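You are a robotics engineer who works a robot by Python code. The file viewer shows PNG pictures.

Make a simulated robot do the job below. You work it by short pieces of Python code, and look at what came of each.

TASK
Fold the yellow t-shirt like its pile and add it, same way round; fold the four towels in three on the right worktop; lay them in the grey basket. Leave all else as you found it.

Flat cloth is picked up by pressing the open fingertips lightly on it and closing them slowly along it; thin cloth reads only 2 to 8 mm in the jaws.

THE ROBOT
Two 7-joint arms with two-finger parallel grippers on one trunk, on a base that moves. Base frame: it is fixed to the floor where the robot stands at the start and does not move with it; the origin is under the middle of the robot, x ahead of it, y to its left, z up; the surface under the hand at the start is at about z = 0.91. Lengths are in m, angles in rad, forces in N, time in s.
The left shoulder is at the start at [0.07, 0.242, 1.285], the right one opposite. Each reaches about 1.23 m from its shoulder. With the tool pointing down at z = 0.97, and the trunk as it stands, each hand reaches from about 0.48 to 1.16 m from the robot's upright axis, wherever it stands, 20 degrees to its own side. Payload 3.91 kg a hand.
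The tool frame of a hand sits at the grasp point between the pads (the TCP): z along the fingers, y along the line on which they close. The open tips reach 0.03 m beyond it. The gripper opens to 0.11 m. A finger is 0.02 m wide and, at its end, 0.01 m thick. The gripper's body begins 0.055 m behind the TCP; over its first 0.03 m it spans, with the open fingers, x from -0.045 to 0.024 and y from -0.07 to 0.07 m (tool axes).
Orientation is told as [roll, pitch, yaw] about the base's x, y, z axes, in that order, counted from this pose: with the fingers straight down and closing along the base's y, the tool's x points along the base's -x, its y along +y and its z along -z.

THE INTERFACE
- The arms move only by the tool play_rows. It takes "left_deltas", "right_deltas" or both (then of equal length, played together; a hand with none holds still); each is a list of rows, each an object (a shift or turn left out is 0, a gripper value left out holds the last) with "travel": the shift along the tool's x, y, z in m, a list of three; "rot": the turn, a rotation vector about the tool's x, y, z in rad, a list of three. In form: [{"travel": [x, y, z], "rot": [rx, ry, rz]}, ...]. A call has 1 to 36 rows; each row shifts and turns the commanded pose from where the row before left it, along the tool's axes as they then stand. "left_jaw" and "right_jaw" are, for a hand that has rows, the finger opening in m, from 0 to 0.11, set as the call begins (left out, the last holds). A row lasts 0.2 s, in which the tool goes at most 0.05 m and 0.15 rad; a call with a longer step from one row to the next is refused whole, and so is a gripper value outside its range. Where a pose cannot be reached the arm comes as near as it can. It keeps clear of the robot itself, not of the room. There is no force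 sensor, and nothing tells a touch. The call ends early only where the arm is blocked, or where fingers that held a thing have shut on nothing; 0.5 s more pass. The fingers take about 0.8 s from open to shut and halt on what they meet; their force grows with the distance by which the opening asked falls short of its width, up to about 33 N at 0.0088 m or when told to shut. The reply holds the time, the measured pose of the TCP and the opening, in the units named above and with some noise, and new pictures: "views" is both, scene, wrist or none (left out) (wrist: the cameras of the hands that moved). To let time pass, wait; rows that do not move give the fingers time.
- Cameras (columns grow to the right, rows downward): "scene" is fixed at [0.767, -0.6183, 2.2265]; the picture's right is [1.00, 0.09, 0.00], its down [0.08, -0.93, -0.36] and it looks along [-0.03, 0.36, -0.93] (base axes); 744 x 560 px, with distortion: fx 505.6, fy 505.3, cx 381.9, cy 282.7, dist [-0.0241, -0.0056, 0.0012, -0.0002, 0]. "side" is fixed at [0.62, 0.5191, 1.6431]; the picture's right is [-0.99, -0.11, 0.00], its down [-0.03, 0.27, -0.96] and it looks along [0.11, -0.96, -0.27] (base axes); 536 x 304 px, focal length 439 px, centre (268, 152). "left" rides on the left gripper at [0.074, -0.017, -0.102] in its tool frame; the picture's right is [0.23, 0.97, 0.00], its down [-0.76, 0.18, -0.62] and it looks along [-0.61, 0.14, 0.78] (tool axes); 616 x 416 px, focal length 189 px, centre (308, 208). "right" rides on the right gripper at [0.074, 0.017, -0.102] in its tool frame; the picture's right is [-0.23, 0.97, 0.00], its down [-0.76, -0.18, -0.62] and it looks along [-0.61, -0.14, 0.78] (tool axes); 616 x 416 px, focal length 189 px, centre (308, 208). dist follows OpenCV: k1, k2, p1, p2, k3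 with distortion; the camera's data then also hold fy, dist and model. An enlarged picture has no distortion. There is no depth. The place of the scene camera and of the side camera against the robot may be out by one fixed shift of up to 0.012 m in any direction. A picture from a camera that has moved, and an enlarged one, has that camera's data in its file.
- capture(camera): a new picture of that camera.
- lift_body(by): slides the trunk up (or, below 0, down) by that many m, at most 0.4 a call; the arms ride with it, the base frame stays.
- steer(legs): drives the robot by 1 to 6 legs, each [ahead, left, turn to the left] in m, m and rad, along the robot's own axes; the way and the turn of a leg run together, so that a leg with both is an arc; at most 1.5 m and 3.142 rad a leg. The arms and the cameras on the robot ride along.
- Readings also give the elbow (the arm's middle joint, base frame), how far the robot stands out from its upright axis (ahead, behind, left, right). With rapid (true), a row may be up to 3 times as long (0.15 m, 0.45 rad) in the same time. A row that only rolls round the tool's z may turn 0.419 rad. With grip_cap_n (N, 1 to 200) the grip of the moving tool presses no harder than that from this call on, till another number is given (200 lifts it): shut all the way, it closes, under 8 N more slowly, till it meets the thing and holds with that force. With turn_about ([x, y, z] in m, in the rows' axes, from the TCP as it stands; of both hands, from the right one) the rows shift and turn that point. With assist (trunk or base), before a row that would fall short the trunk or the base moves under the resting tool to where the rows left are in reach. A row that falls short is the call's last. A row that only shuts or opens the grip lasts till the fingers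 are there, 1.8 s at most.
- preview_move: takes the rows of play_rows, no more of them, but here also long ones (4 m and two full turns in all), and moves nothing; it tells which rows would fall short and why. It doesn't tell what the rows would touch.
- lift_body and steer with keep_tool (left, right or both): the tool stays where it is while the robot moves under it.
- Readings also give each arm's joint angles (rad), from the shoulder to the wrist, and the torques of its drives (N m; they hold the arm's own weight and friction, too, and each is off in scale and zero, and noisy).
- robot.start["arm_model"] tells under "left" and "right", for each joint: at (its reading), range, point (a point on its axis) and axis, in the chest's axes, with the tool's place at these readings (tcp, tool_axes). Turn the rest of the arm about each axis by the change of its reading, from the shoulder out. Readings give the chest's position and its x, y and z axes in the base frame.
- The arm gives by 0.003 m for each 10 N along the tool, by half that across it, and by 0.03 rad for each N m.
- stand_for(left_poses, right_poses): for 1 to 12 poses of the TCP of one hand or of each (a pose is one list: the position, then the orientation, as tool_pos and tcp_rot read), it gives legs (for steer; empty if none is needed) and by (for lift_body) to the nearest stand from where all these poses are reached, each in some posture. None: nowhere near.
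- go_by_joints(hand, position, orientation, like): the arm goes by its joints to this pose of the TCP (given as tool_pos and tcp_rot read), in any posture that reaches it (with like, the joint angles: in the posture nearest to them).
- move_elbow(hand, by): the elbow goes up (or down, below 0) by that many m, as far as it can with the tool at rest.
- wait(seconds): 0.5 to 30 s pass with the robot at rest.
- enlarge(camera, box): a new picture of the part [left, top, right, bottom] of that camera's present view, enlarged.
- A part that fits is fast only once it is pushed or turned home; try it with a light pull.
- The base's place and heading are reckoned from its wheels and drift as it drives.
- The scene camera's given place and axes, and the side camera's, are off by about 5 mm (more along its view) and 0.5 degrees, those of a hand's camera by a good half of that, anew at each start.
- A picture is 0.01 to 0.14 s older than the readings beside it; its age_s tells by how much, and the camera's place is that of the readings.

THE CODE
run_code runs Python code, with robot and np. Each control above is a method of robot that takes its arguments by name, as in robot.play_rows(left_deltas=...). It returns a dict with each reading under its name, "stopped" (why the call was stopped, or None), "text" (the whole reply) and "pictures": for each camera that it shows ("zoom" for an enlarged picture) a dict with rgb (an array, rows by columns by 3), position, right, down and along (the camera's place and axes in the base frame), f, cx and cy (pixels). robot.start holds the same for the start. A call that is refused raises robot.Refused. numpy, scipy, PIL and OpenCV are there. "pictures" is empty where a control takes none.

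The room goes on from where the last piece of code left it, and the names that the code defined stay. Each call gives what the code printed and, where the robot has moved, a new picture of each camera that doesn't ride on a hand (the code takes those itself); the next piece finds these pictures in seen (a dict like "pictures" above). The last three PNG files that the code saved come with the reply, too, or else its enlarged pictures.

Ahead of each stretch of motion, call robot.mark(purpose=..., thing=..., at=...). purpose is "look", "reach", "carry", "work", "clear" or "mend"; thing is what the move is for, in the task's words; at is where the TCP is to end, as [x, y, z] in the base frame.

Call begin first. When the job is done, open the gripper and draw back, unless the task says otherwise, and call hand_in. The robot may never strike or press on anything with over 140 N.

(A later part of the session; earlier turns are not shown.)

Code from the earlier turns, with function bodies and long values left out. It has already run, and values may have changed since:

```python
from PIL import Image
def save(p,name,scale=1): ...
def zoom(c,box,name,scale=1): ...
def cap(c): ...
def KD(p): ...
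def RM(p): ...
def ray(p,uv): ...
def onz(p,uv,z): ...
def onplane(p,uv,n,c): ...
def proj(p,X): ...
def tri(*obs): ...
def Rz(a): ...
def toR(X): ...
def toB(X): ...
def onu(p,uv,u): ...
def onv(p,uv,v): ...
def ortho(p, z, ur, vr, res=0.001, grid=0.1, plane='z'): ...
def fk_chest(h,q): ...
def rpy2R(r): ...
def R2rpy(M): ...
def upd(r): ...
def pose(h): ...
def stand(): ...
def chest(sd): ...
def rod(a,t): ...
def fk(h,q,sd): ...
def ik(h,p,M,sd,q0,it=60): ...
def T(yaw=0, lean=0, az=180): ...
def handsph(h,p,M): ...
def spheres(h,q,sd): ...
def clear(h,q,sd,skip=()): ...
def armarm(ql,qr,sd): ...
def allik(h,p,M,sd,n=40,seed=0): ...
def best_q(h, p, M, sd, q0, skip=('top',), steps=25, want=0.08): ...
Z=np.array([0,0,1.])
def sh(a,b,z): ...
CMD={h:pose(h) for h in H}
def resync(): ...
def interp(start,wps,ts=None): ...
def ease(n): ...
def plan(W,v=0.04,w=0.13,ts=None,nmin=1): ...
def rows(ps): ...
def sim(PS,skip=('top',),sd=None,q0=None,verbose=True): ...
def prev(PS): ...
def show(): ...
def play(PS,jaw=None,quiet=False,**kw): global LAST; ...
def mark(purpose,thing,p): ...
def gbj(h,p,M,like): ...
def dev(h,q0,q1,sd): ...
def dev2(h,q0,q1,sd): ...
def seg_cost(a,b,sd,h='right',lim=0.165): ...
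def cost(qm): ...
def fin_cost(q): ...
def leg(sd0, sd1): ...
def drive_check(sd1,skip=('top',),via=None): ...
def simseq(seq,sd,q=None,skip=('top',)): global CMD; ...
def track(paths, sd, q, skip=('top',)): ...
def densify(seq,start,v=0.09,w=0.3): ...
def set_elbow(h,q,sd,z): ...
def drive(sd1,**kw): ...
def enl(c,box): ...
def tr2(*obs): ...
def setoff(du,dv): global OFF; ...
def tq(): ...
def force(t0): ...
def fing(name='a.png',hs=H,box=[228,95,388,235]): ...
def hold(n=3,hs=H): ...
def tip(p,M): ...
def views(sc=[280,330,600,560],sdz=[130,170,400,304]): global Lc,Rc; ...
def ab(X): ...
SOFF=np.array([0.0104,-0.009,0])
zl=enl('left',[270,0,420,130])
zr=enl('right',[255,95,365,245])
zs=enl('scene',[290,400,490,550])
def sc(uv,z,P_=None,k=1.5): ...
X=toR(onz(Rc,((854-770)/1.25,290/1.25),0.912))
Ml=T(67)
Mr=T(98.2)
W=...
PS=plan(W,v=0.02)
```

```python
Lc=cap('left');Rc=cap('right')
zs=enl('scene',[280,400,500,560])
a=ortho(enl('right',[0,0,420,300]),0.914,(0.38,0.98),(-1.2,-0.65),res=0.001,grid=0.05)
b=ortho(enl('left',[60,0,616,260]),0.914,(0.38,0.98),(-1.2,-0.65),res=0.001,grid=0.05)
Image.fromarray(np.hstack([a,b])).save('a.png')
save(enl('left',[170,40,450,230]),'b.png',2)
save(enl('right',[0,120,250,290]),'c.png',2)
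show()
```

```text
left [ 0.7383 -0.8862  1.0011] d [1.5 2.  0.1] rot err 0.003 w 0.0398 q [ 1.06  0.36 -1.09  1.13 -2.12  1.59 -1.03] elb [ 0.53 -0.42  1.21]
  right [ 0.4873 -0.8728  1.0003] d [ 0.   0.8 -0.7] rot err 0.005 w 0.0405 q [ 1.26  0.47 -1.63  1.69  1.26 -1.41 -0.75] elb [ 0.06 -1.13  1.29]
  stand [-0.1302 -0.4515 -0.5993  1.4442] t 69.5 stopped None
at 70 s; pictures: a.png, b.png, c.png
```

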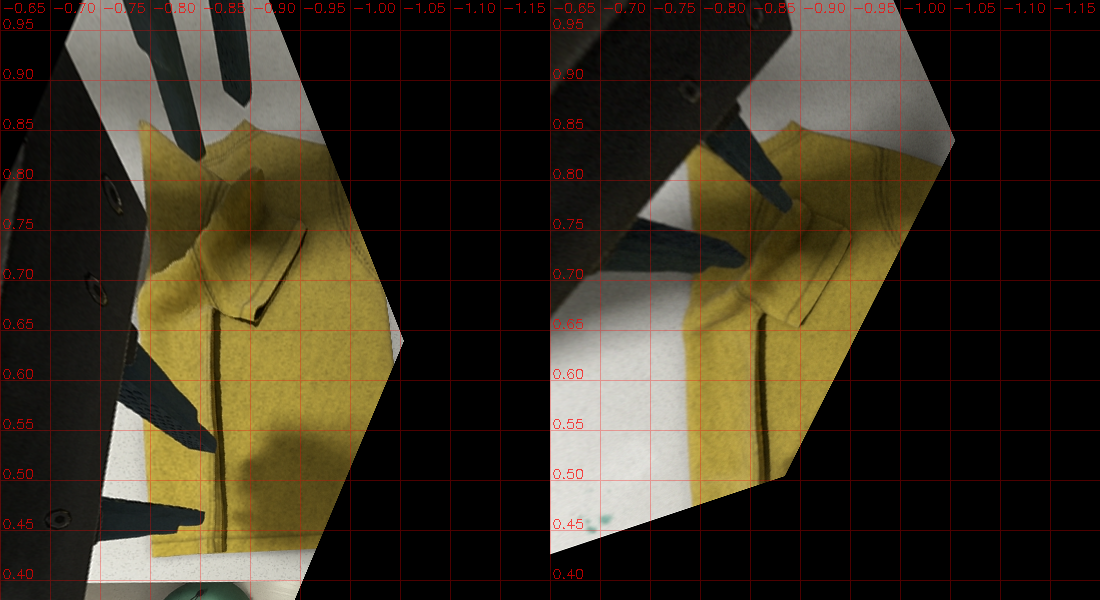

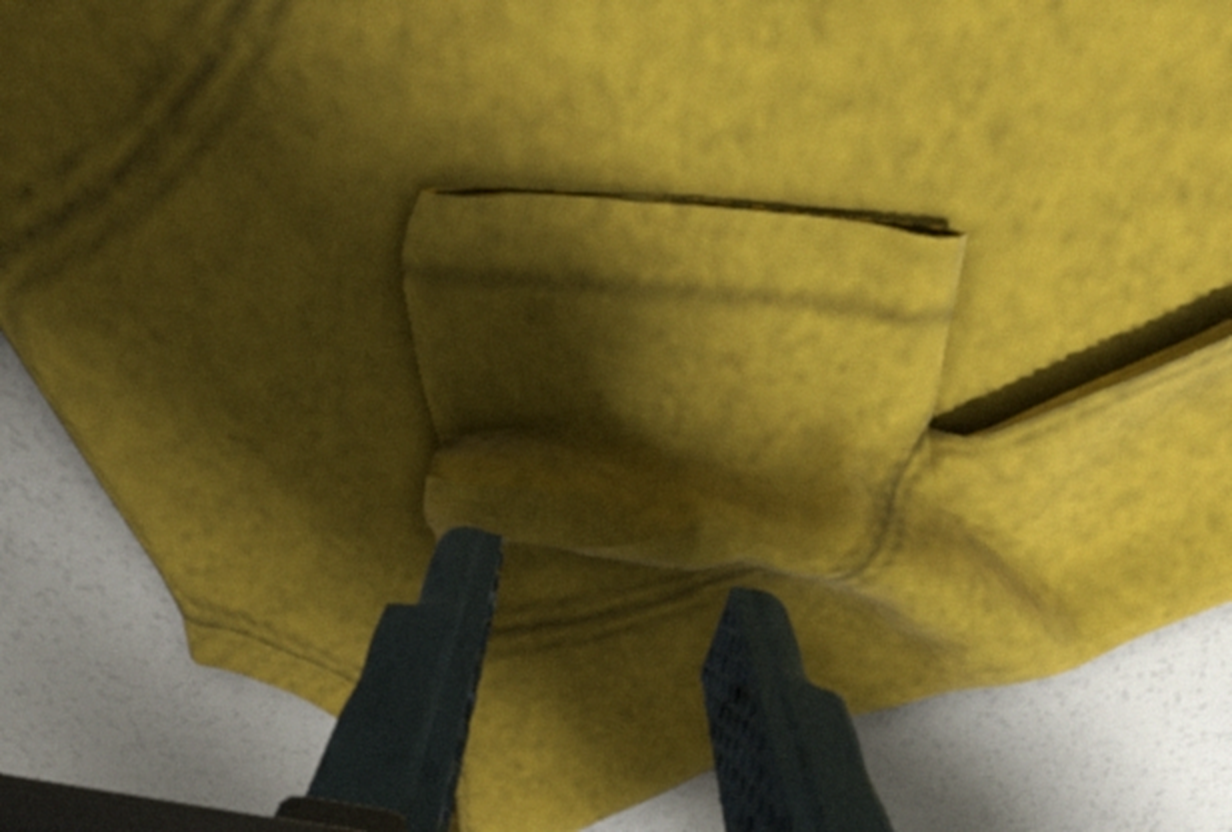

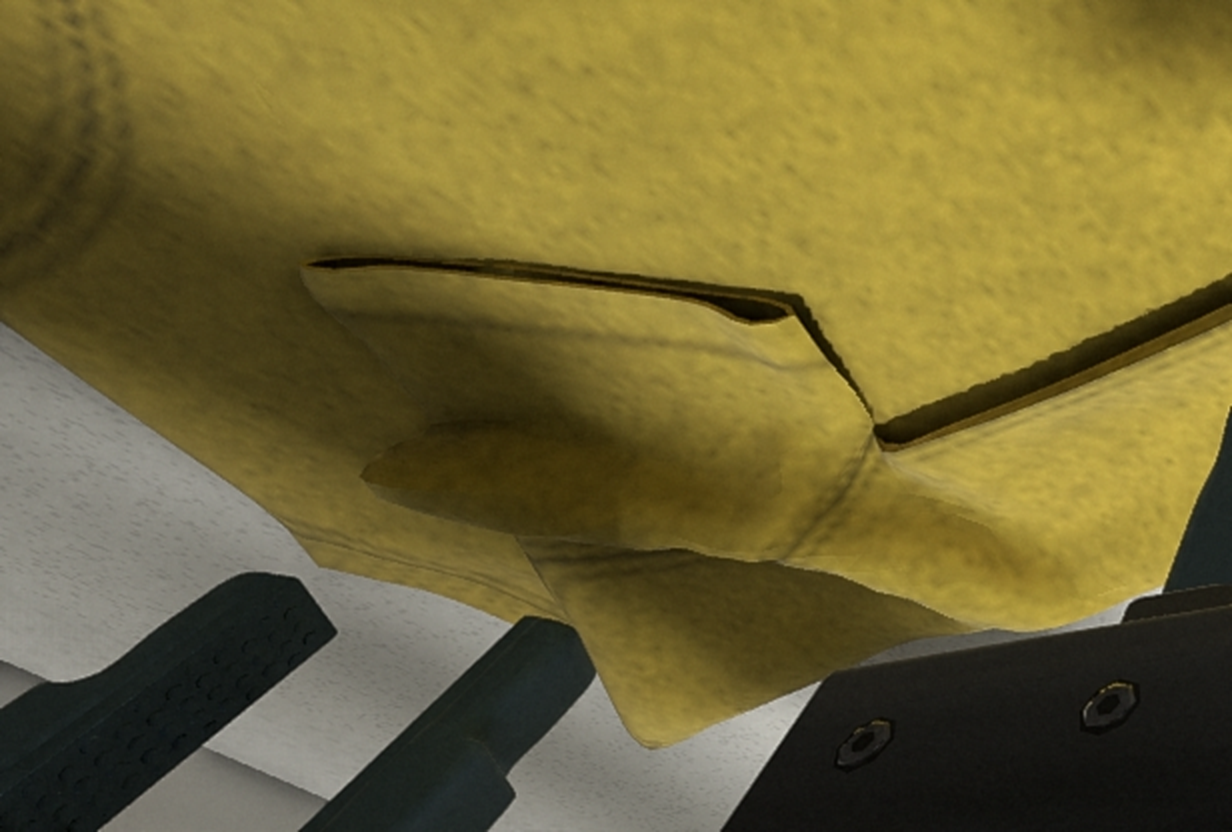

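```python
zsd=enl('side',[150,235,290,304]); save(zsd,'a.png',2)
zr=enl('right',[40,190,200,298]); save(zr,'b.png',2)
zs=enl('scene',[380,440,500,530]); save(zs,'c.png',1.5)
```

```text
at 70 s; pictures: a.png, b.png, c.png
```

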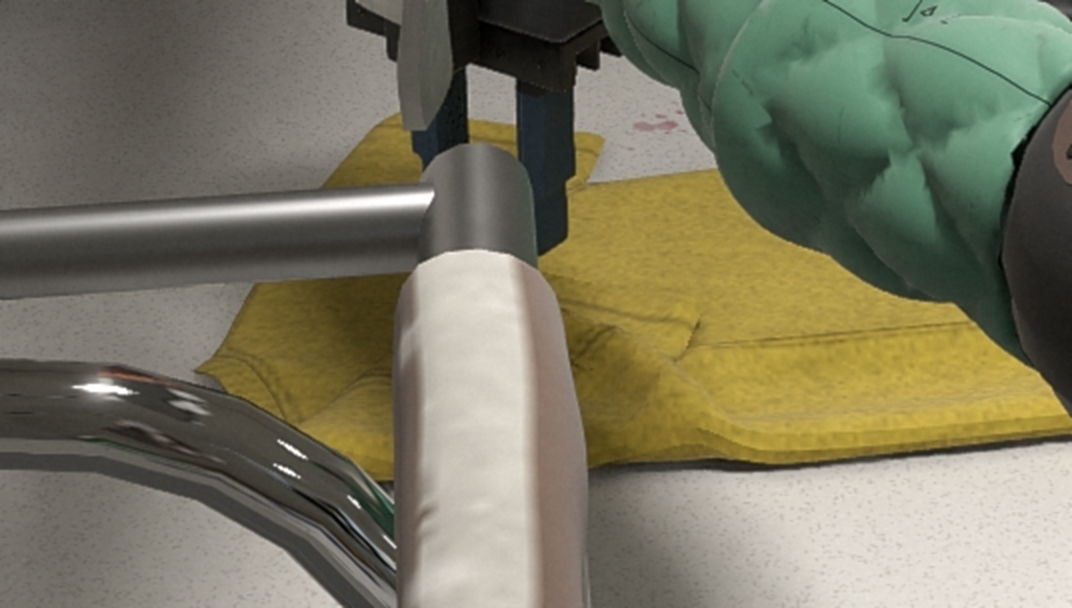

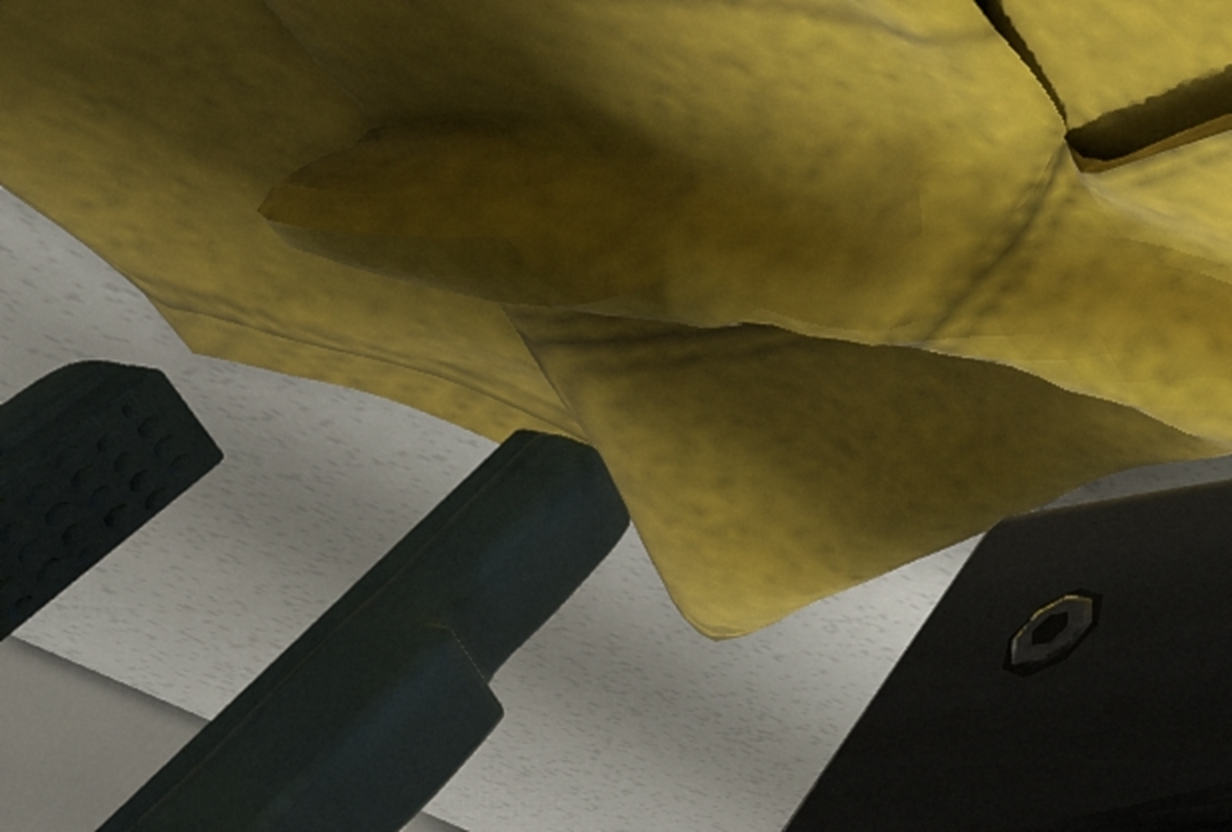

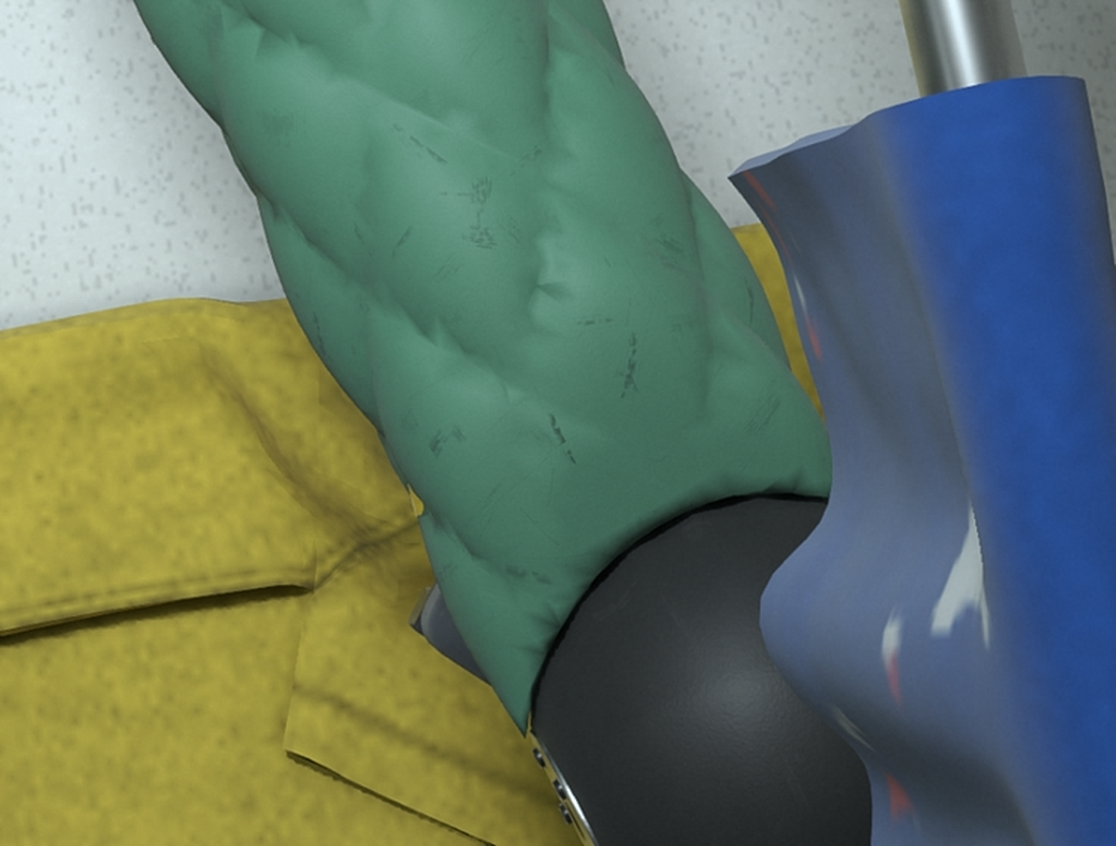

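```python
def P3(u,v,z): return np.array([u,v,z],float)
Ml=T(80);Mr=T(90)
W={'left':[tip(P3(0.785,-0.838,0.965),Ml),tip(P3(0.798,-0.824,0.93),Ml),tip(P3(0.798,-0.824,0.9135),Ml)],
   'right':[tip(P3(0.60,-0.945,0.96),Mr),tip(P3(0.625,-0.955,0.93),Mr),tip(P3(0.625,-0.955,0.9093),Mr)]}
PS=plan(W,v=0.025); q=sim(PS); prev(PS)
mark('mend','yellow t-shirt',W['left'][-1][0]+[0.018,0.054,0]); play(PS,jaw=0.026); fing('c.png')
W={'left':[tip(P3(0.816,-0.771,0.9135),Ml)]}
play(plan(W,v=0.012)); views()
```

```text
sim left n 12 err 0.000 [ 1.    0.38 -1.02  1.   -2.17  1.52 -0.67] elb [ 0.54 -0.4   1.18] [('orange', (0.101, 3)), ('blue', (0.102, 2)), ('shelf', (0.124, 0))]
 sim right n 12 err 0.000 [ 1.24  0.26 -1.62  1.12  1.33 -1.31 -1.27] elb [ 0.16 -1.06  1.27] [('shelf', (0.024, 10)), ('pile', (0.058, 9)), ('green', (0.068, 0))]
 arms 0.079
 preview: every row is in reach
  left [ 0.7997 -0.8216  0.9448] d [1.7 2.4 1.3] rot err 0.005 w 0.0256 q [ 1.    0.39 -1.02  1.01 -2.17  1.52 -0.66] elb [ 0.53 -0.39  1.19]
  right [ 0.6259 -0.9534  0.9425] d [0.9 1.6 3.2] rot err 0.004 w 0.0255 q [ 1.24  0.27 -1.62  1.14  1.33 -1.32 -1.25] elb [ 0.15 -1.06  1.27]
  stand [-0.1302 -0.4516 -0.5993  1.4446] t 72.5 stopped None
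  left [ 0.8175 -0.7694  0.9445] d [1.5 1.6 1. ] rot err 0.007 w 0.0256 q [ 0.97  0.47 -0.99  1.08 -2.16  1.53 -0.69] elb [ 0.53 -0.35  1.18]
  right [ 0.6267 -0.9531  0.9426] d [1.7 1.9 3.3] rot err 0.005 w 0.0256 q [ 1.25  0.27 -1.62  1.14  1.33 -1.32 -1.26] elb [ 0.15 -1.06  1.27]
  stand [-0.1302 -0.4516 -0.5993  1.4442] t 74.0 stopped None
at 74 s; pictures: scene, side, c.png, a.png, b.png
```

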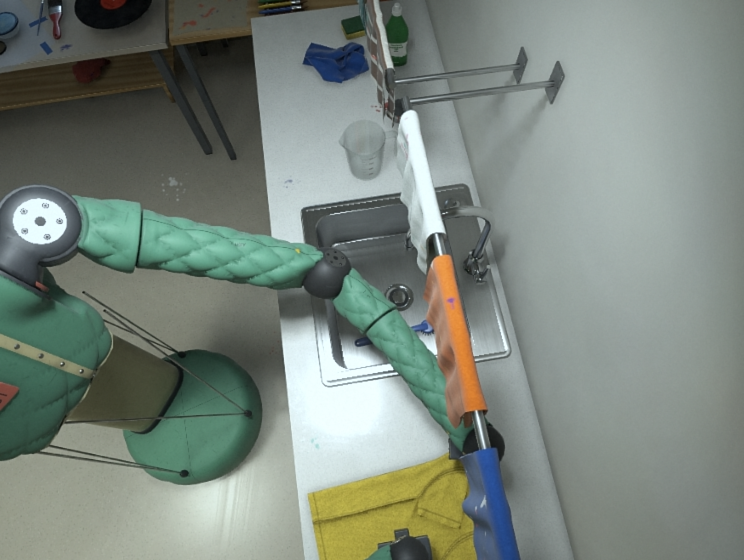

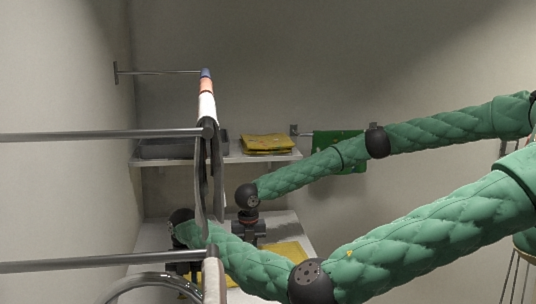

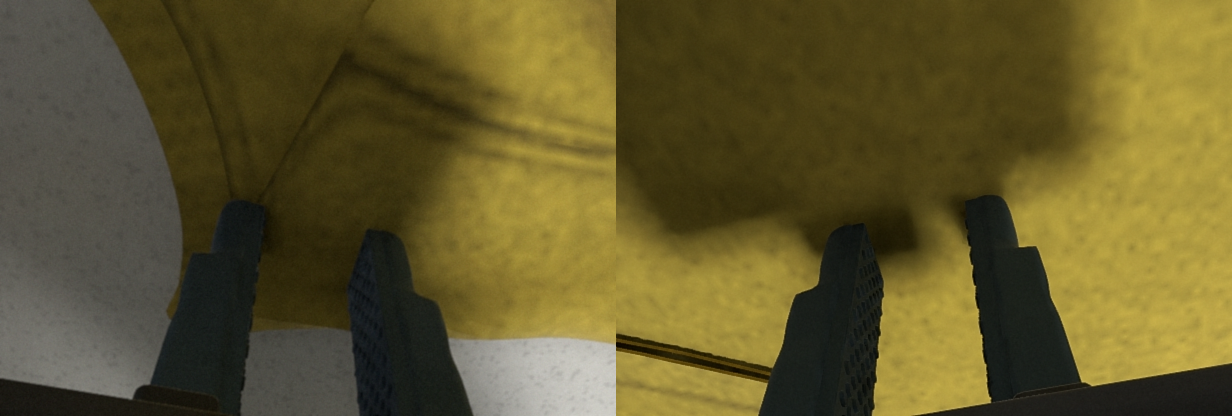

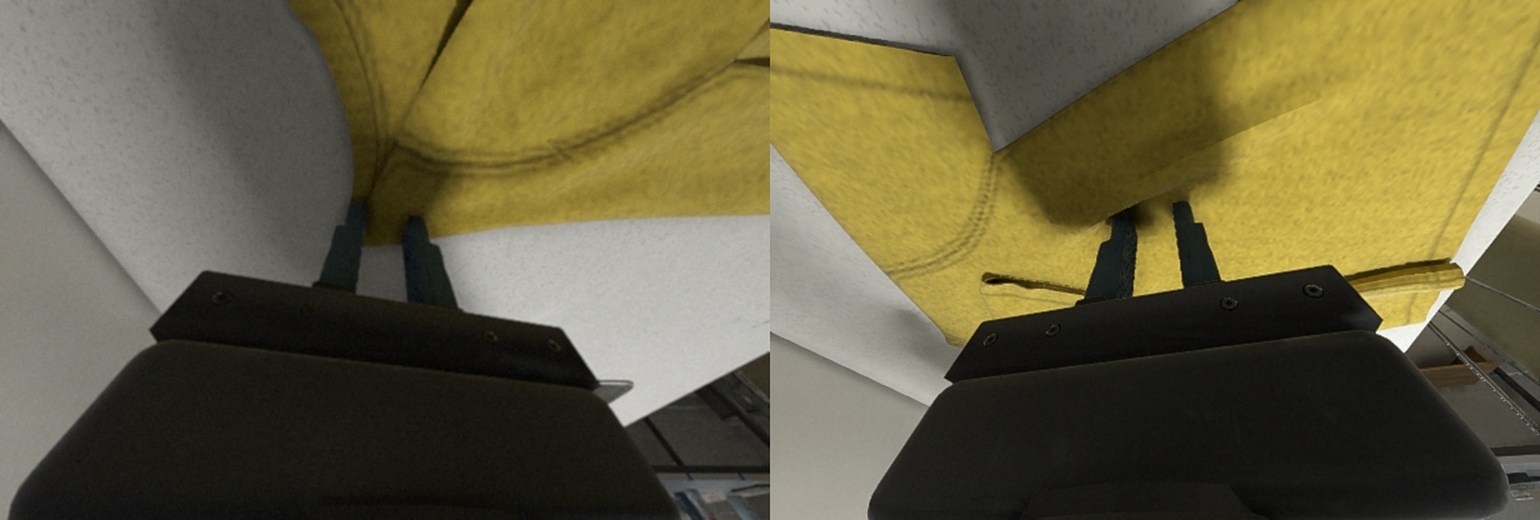

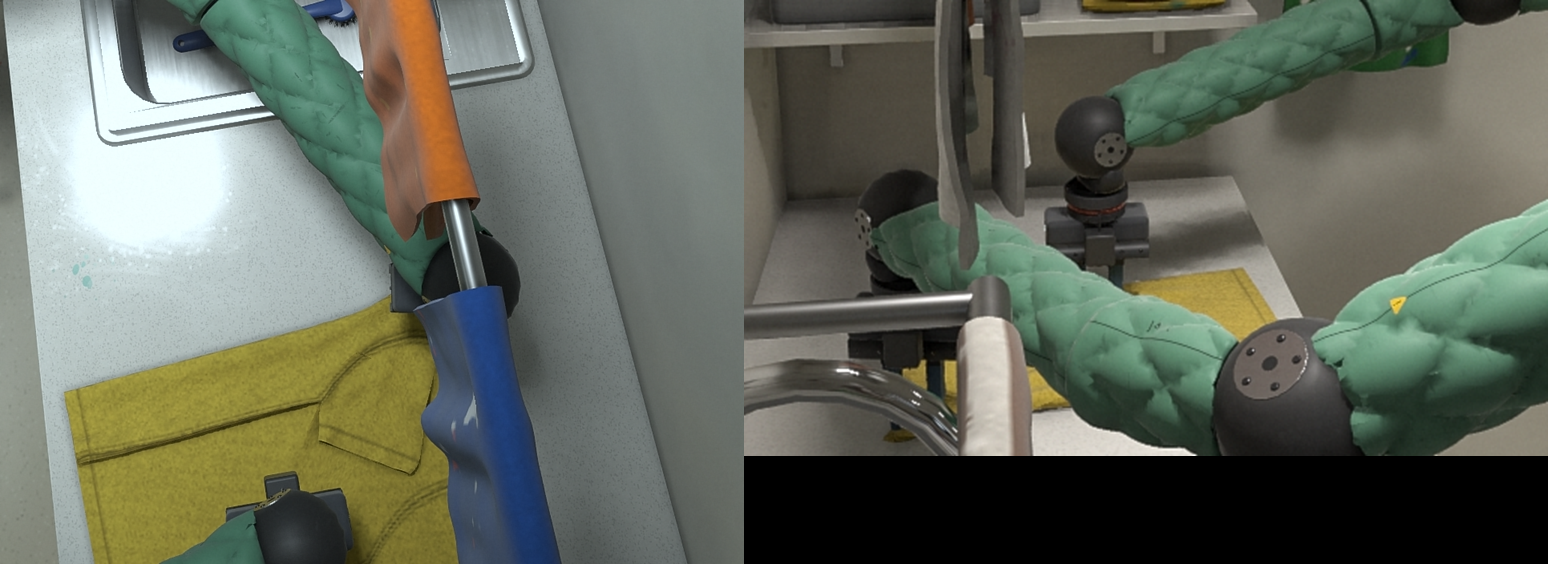

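```python
a=ortho(Rc,0.913,(0.38,0.98),(-1.2,-0.65),res=0.001,grid=0.05)
b=ortho(Lc,0.914,(0.38,0.98),(-1.2,-0.65),res=0.001,grid=0.05)
def oscene(z,ur,vr,res=0.001,grid=0.05,box=[280,360,560,560]):
    p=dict(enl('scene',box)); p['position']=p['position']+toB(SOFF); return ortho(p,z,ur,vr,res,grid)
c=oscene(0.914,(0.38,0.98),(-1.2,-0.65))
Image.fromarray(np.hstack([a,b,c])).save('a.png')
save(enl('right',[100,20,480,280]),'b.png',2)
```

```text
at 74 s; pictures: a.png, b.png
```

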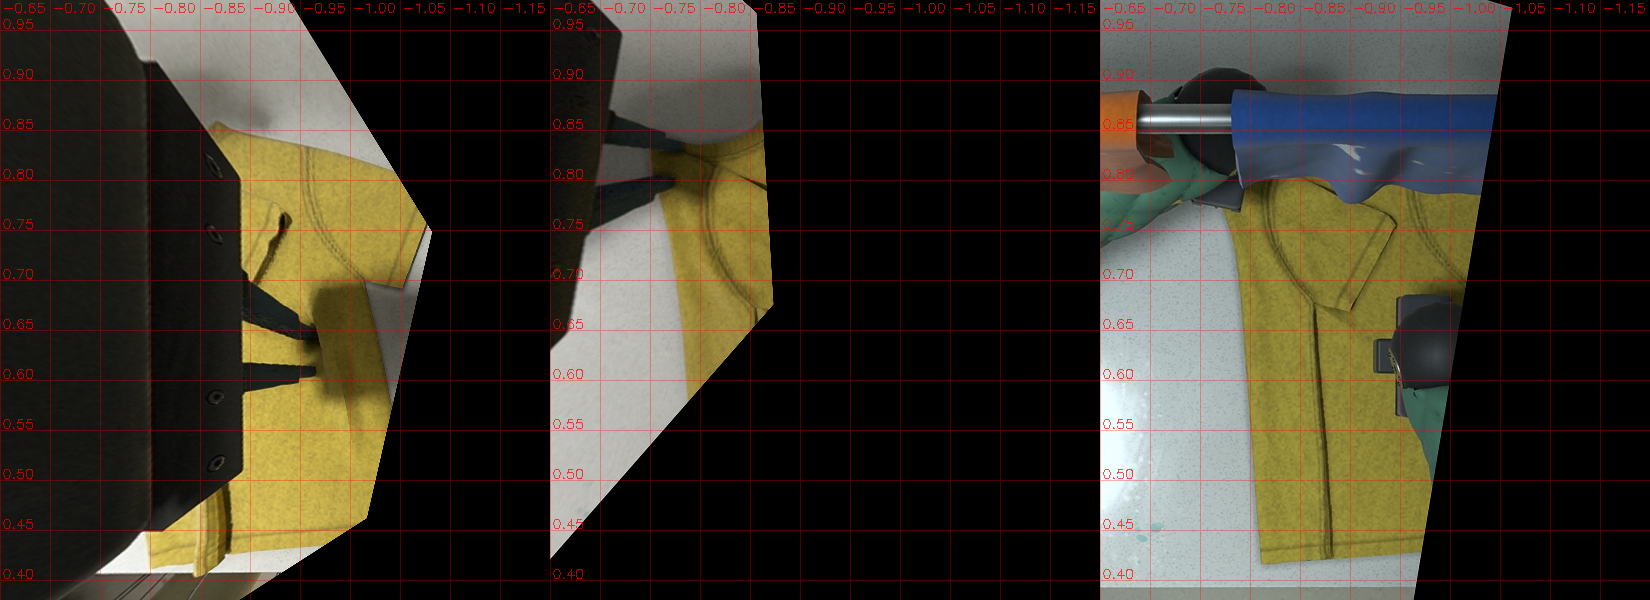

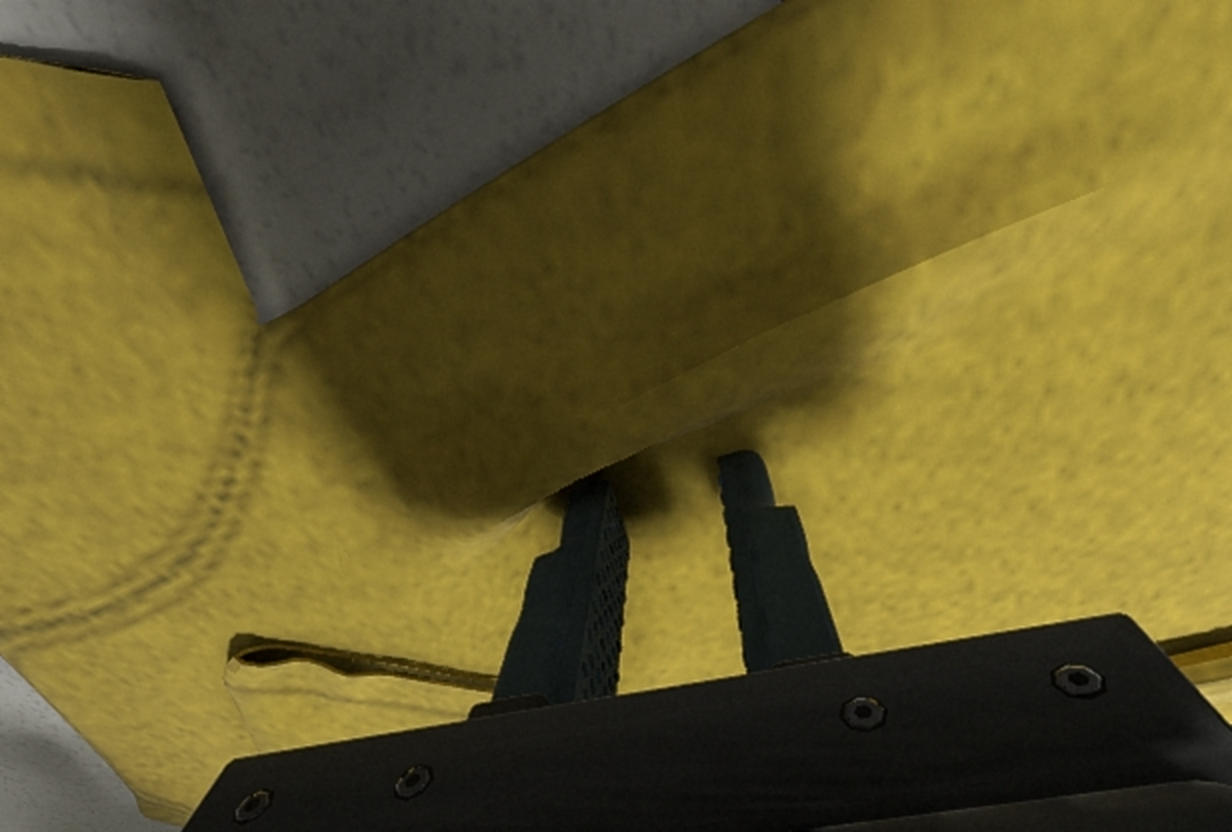

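```python
W={'left':[tip(P3(0.851,-0.703,0.9135),T(75))],'right':[tip(P3(0.645,-0.870,0.9105),T(85))]}
PS=plan(W,v=0.02); q=sim(PS); mark('mend','yellow t-shirt',W['left'][-1][0]); play(PS,quiet=True)
W={'left':[tip(P3(0.848,-0.708,0.945),T(75)),tip(P3(0.80,-0.84,0.99),T(72,5,150)),tip(P3(0.765,-0.95,0.99),T(70,10,150))],
   'right':[tip(P3(0.643,-0.872,0.945),T(85)),tip(P3(0.56,-0.92,0.99),T(90)),tip(P3(0.49,-0.94,0.99),T(94,8,100))]}
PS=plan(W,v=0.045); q=sim(PS); mark('reach','yellow t-shirt',W['left'][-1][0]); play(PS,jaw=0.03); views()
def orth3(z=0.913,ur=(0.38,0.98),vr=(-1.12,-0.62),name='c.png'):
    Image.fromarray(np.hstack([ortho(Rc,z,ur,vr,grid=0.05),ortho(Lc,z,ur,vr,grid=0.05),oscene(z,ur,vr)])).save(name)
orth3()
```

```text
 sim left n 6 err 0.000 [ 0.96  0.55 -0.98  1.08 -2.13  1.51 -0.85] elb [ 0.55 -0.31  1.18] [('tap', (0.067, 6)), ('wallB', (0.08, 6)), ('white', (0.129, 6))]
 sim right n 6 err 0.000 [ 1.23  0.17 -1.62  1.13  1.3  -1.33 -1.08] elb [ 0.19 -1.03  1.26] [('shelf', (0.027, 0)), ('pile', (0.064, 0)), ('green', (0.138, 0))]
 arms 0.121
 sim left n 10 err 0.000 [ 1.09  0.26 -1.07  1.01 -2.27  1.47 -0.7 ] elb [ 0.53 -0.47  1.21] [('tap', (0.064, 1)), ('shelf', (0.064, 10)), ('wallB', (0.08, 0))]
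 sim right n 10 err 0.000 [ 1.33  0.51 -1.68  1.67  1.2  -1.42 -1.02] elb [ 0.06 -1.15  1.32] [('shelf', (0.046, 6)), ('green', (0.062, 10)), ('grail', (0.063, 10))]
 arms 0.108
  left [ 0.7626 -0.9456  1.0201] d [2.1 1.8 0.6] rot err 0.003 w 0.0295 q [ 1.09  0.28 -1.06  1.04 -2.27  1.48 -0.69] elb [ 0.52 -0.46  1.22]
  right [ 0.489  -0.936   1.0193] d [-0.3 -0.1 -0.4] rot err 0.006 w 0.0295 q [ 1.32  0.52 -1.67  1.68  1.19 -1.43 -1.01] elb [ 0.05 -1.15  1.32]
  stand [-0.1302 -0.4516 -0.5993  1.4445] t 78.6 stopped None
at 79 s; pictures: scene, side, a.png, b.png, c.png
```

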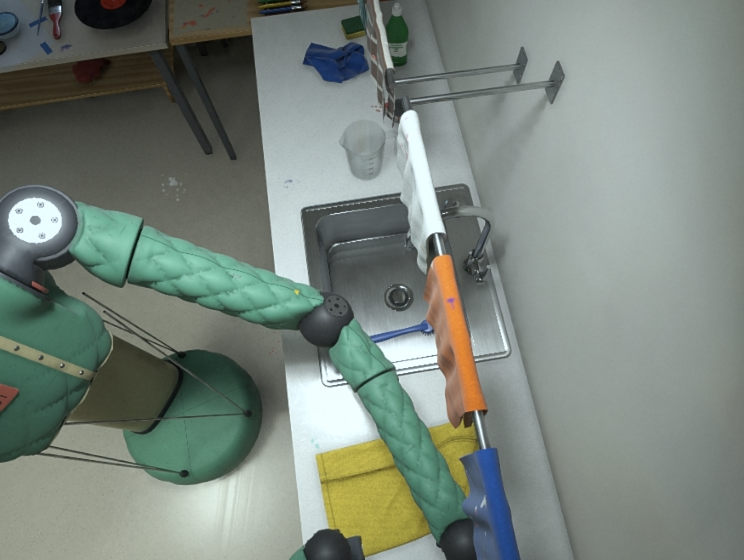

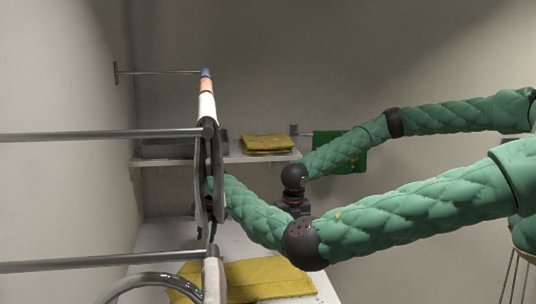

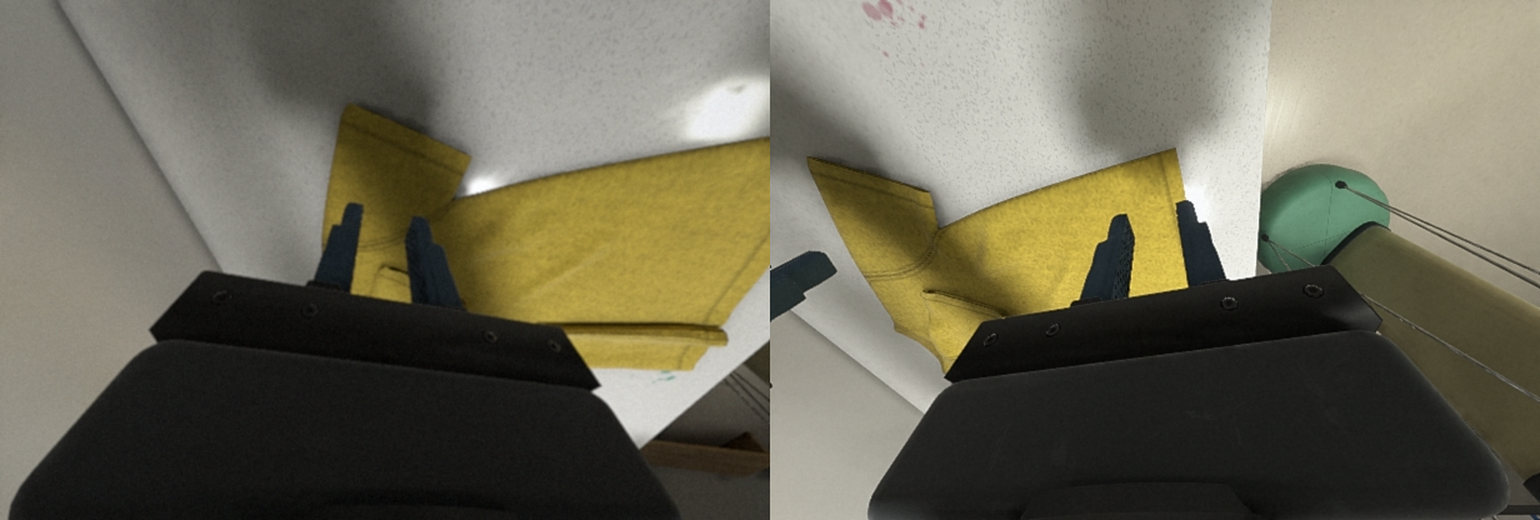

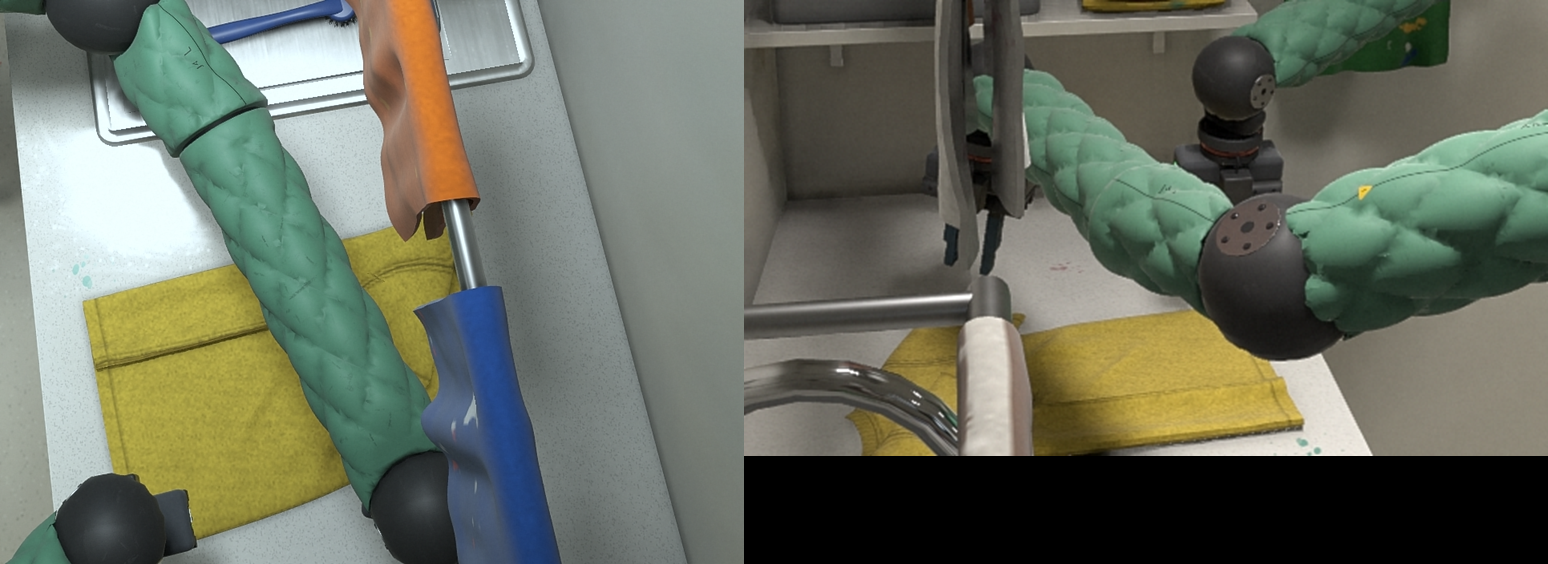

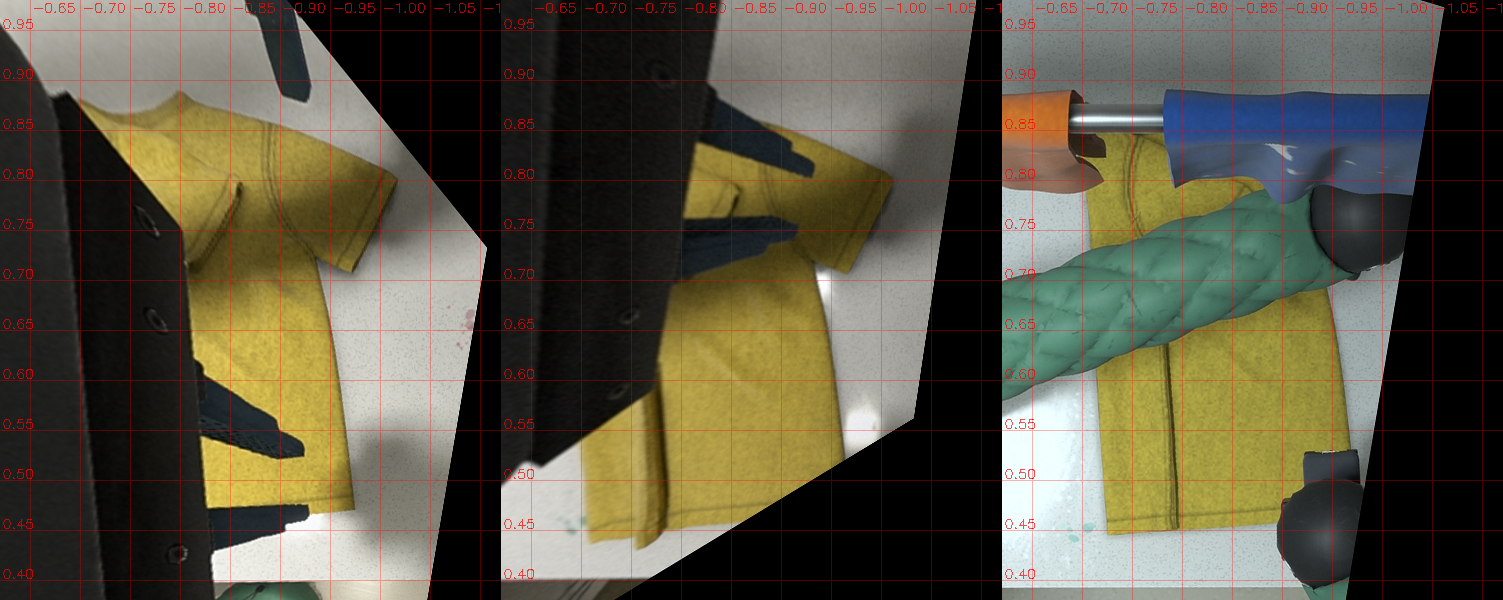

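```python
O=np.array([0.4595,-0.8965,0.911]); ya=np.radians(4.5); A_=np.array([np.cos(ya),np.sin(ya),0]);B_=np.array([-np.sin(ya),np.cos(ya),0])
def dirv(deg): return np.array([np.cos(np.radians(deg)),np.sin(np.radians(deg)),0])
gl=P3(0.802,-1.012,0.9108)-0.04*dirv(-25.3)+0.004*dirv(64.7)-np.array([0.002,0.002,0]); gr=P3(0.471,-0.974,0.9108)+0.02*dirv(6.5)+0.004*dirv(96.5)
Ml=T(64.7);Mr=T(96.5)
W={'left':[tip(gl+0.025*Z,Ml),tip(gl+0.008*Z,Ml),tip(gl,Ml)],'right':[tip(gr+0.025*Z,Mr),tip(gr+0.008*Z,Mr),tip(gr,Mr)]}
PS=plan(W,v=0.022); q=sim(PS); prev(PS); mark('reach','yellow t-shirt',W['left'][-1][0]); play(PS); fing('a.png')
```

```text
sim left n 7 err 0.000 [ 1.16  0.   -1.07  0.43 -2.19  1.39 -1.03] elb [ 0.47 -0.6   1.24] [('shelf', (0.056, 5)), ('blue', (0.088, 0)), ('basket', (0.089, 4))]
 sim right n 7 err 0.000 [ 1.23  0.52 -1.66  1.52  1.27 -1.3  -1.23] elb [ 0.05 -1.15  1.28] [('shelf', (0.034, 5)), ('grail', (0.054, 4)), ('green', (0.06, 3))]
 arms 0.109
 preview: every row is in reach
  left [ 0.7673 -0.9918  0.9428] d [1.7 1.5 2. ] rot err 0.005 w 0.0297 q [ 1.16  0.03 -1.08  0.49 -2.17  1.41 -1.01] elb [ 0.47 -0.59  1.24]
  right [ 0.4901 -0.967   0.9426] d [-0.3  0.8  1.8] rot err 0.003 w 0.0295 q [ 1.24  0.52 -1.66  1.54  1.27 -1.3  -1.21] elb [ 0.04 -1.15  1.28]
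  stand [-0.1302 -0.4515 -0.5993  1.4444] t 80.4 stopped None
at 80 s; pictures: scene, side, a.png
```

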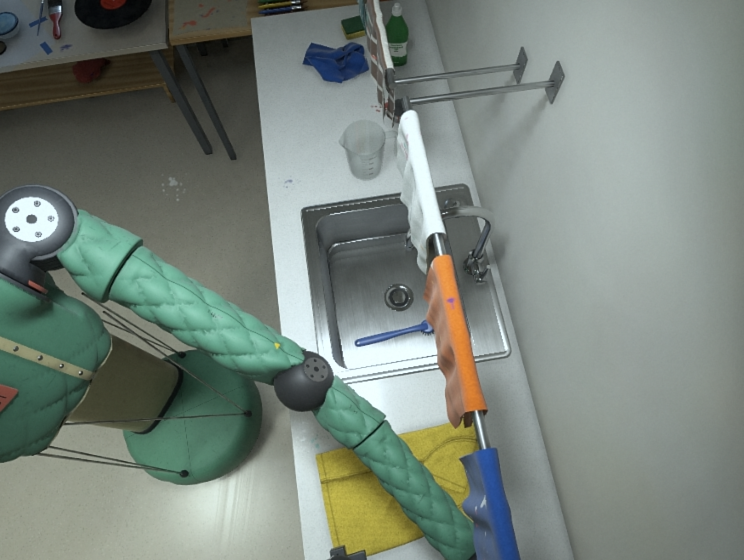

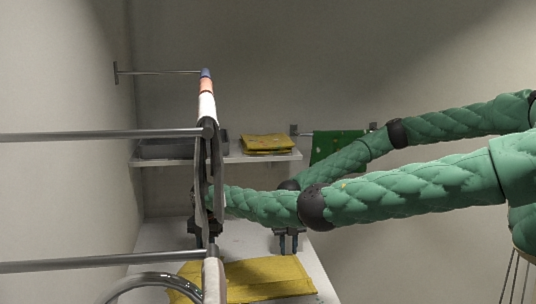

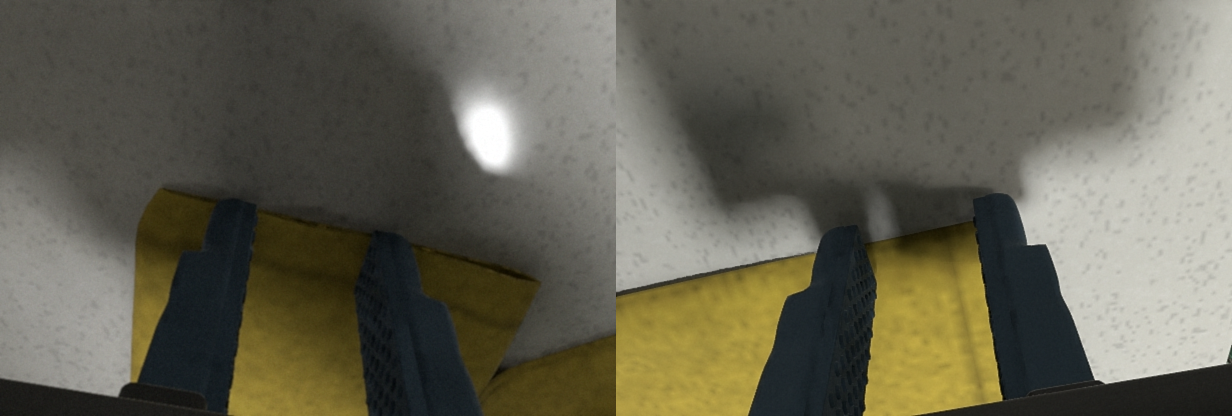

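```python
mark('work','yellow t-shirt',CMD['left'][0])
n=8
PS={'left':[CMD['left']]*(n+1),'right':[(CMD['right'][0]+A_*0.010*min(1,max(0,i-1)/(n-1)),CMD['right'][1]) for i in range(n+1)]}
play(PS,jaw=0.0,grip_cap_n=7.5); fing('a.png')
```

```text
left [ 0.7669 -0.9911  0.9428] d [1.4 2.2 2. ] rot err 0.005 w 0.0045 q [ 1.15  0.04 -1.08  0.51 -2.17  1.4  -1.  ] elb [ 0.47 -0.58  1.24]
  right [ 0.4996 -0.9666  0.9424] d [-0.8  0.4  1.6] rot err 0.006 w 0.0045 q [ 1.24  0.5  -1.66  1.51  1.28 -1.31 -1.22] elb [ 0.05 -1.14  1.28]
  stand [-0.1302 -0.4515 -0.5993  1.4443] t 84.2 stopped None
at 84 s; pictures: scene, side, a.png
```

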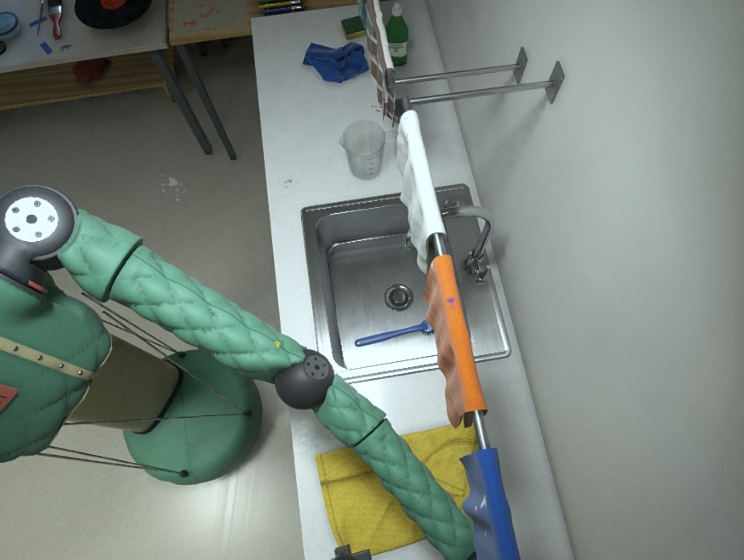

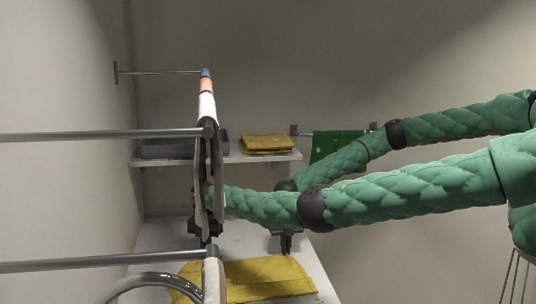

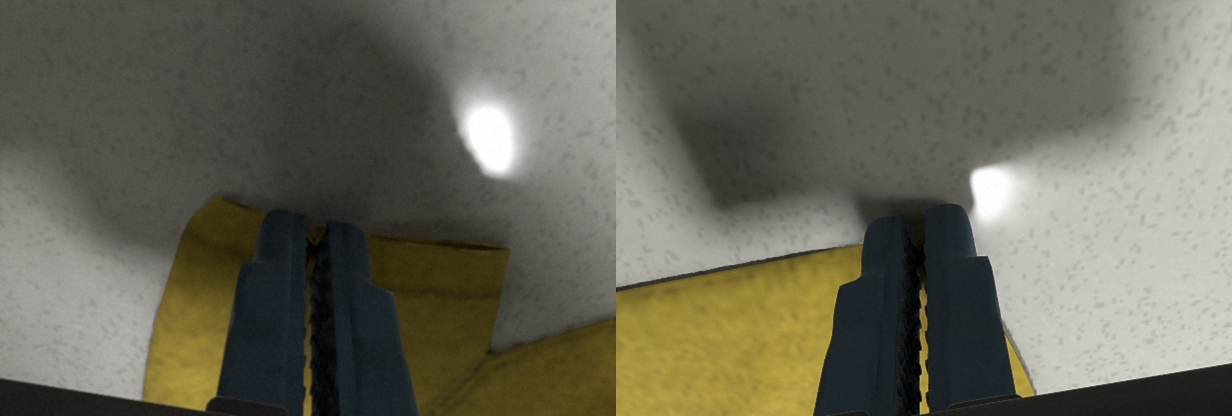

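```python
def tippos(h): p,M=CMD[h]; return p+0.03*M[:,2]
al,bl,_=ab(tippos('left')); ar,br,_=ab(tippos('right')); print(al,bl,ar,br)
Wl=[];Wr=[]
for th,k,s in [(15,0.98,0.04),(50,0.92,0.25),(90,0.86,0.5),(125,0.85,0.75),(155,0.85,0.92),(180,0.86,1.0)]:
    t=np.radians(th); yl=64.7+59*s
    Wl.append(tip(sh(al+0.004*min(1,2*s),bl*k*np.cos(t),max(-bl*k*np.sin(t),0.023 if th>90 else 0)),T(yl,55*s,yl)))
    k2=k-0.13*s
    Wr.append(tip(sh(ar-0.003*min(1,2*s),br*k2*np.cos(t),max(-br*k2*np.sin(t)+0.005*s,0.02 if th>90 else 0)),T(96.5-4*s,46*s,94.5)))
PS=plan({'left':Wl,'right':Wr},v=0.028,w=0.11); q=sim(PS); prev(PS)
```

```text
0.29750868609746134 -0.1205030885543958 0.0352321879725948 -0.07346781972306131
 sim left n 16 err 0.000 [ 0.41  0.58 -0.56  1.64 -2.6   0.74  0.18] elb [ 0.41 -0.18  1.03] [('shelf', (0.063, 3)), ('blue', (0.084, 6)), ('orange', (0.09, 5))]
 sim right n 16 err 0.000 [ 1.32  0.18 -1.97  1.64  0.78 -1.81 -0.6 ] elb [ 0.19 -1.04  1.29] [('shelf', (0.034, 0)), ('grail', (0.062, 2)), ('green', (0.063, 3))]
 arms 0.090
 preview: every row is in reach
at 84 s; pictures: scene, side
```

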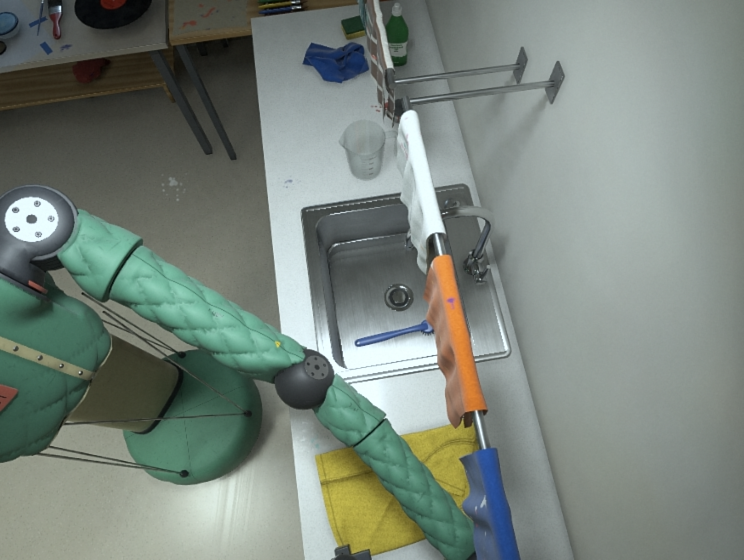

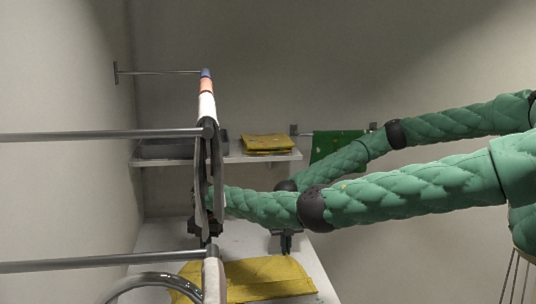

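```python
mark('work','yellow t-shirt',Wl[-1][0]); play(PS,grip_cap_n=25); views(); orth3(0.917)
```

```text
left [ 0.7401 -0.7478  0.9511] d [ 1.8  1.2 -0.1] rot err 0.006 w 0.0029 q [ 0.4   0.55 -0.52  1.64 -2.59  0.75  0.14] elb [ 0.39 -0.19  1.02]
  right [ 0.4857 -0.8175  0.9514] d [-0.1  1.5 -0.4] rot err 0.003 w 0.0029 q [ 1.31  0.18 -1.96  1.65  0.78 -1.82 -0.59] elb [ 0.18 -1.04  1.3 ]
  stand [-0.1302 -0.4515 -0.5993  1.4449] t 88.5 stopped None
at 89 s; pictures: scene, side, a.png, b.png, c.png
```

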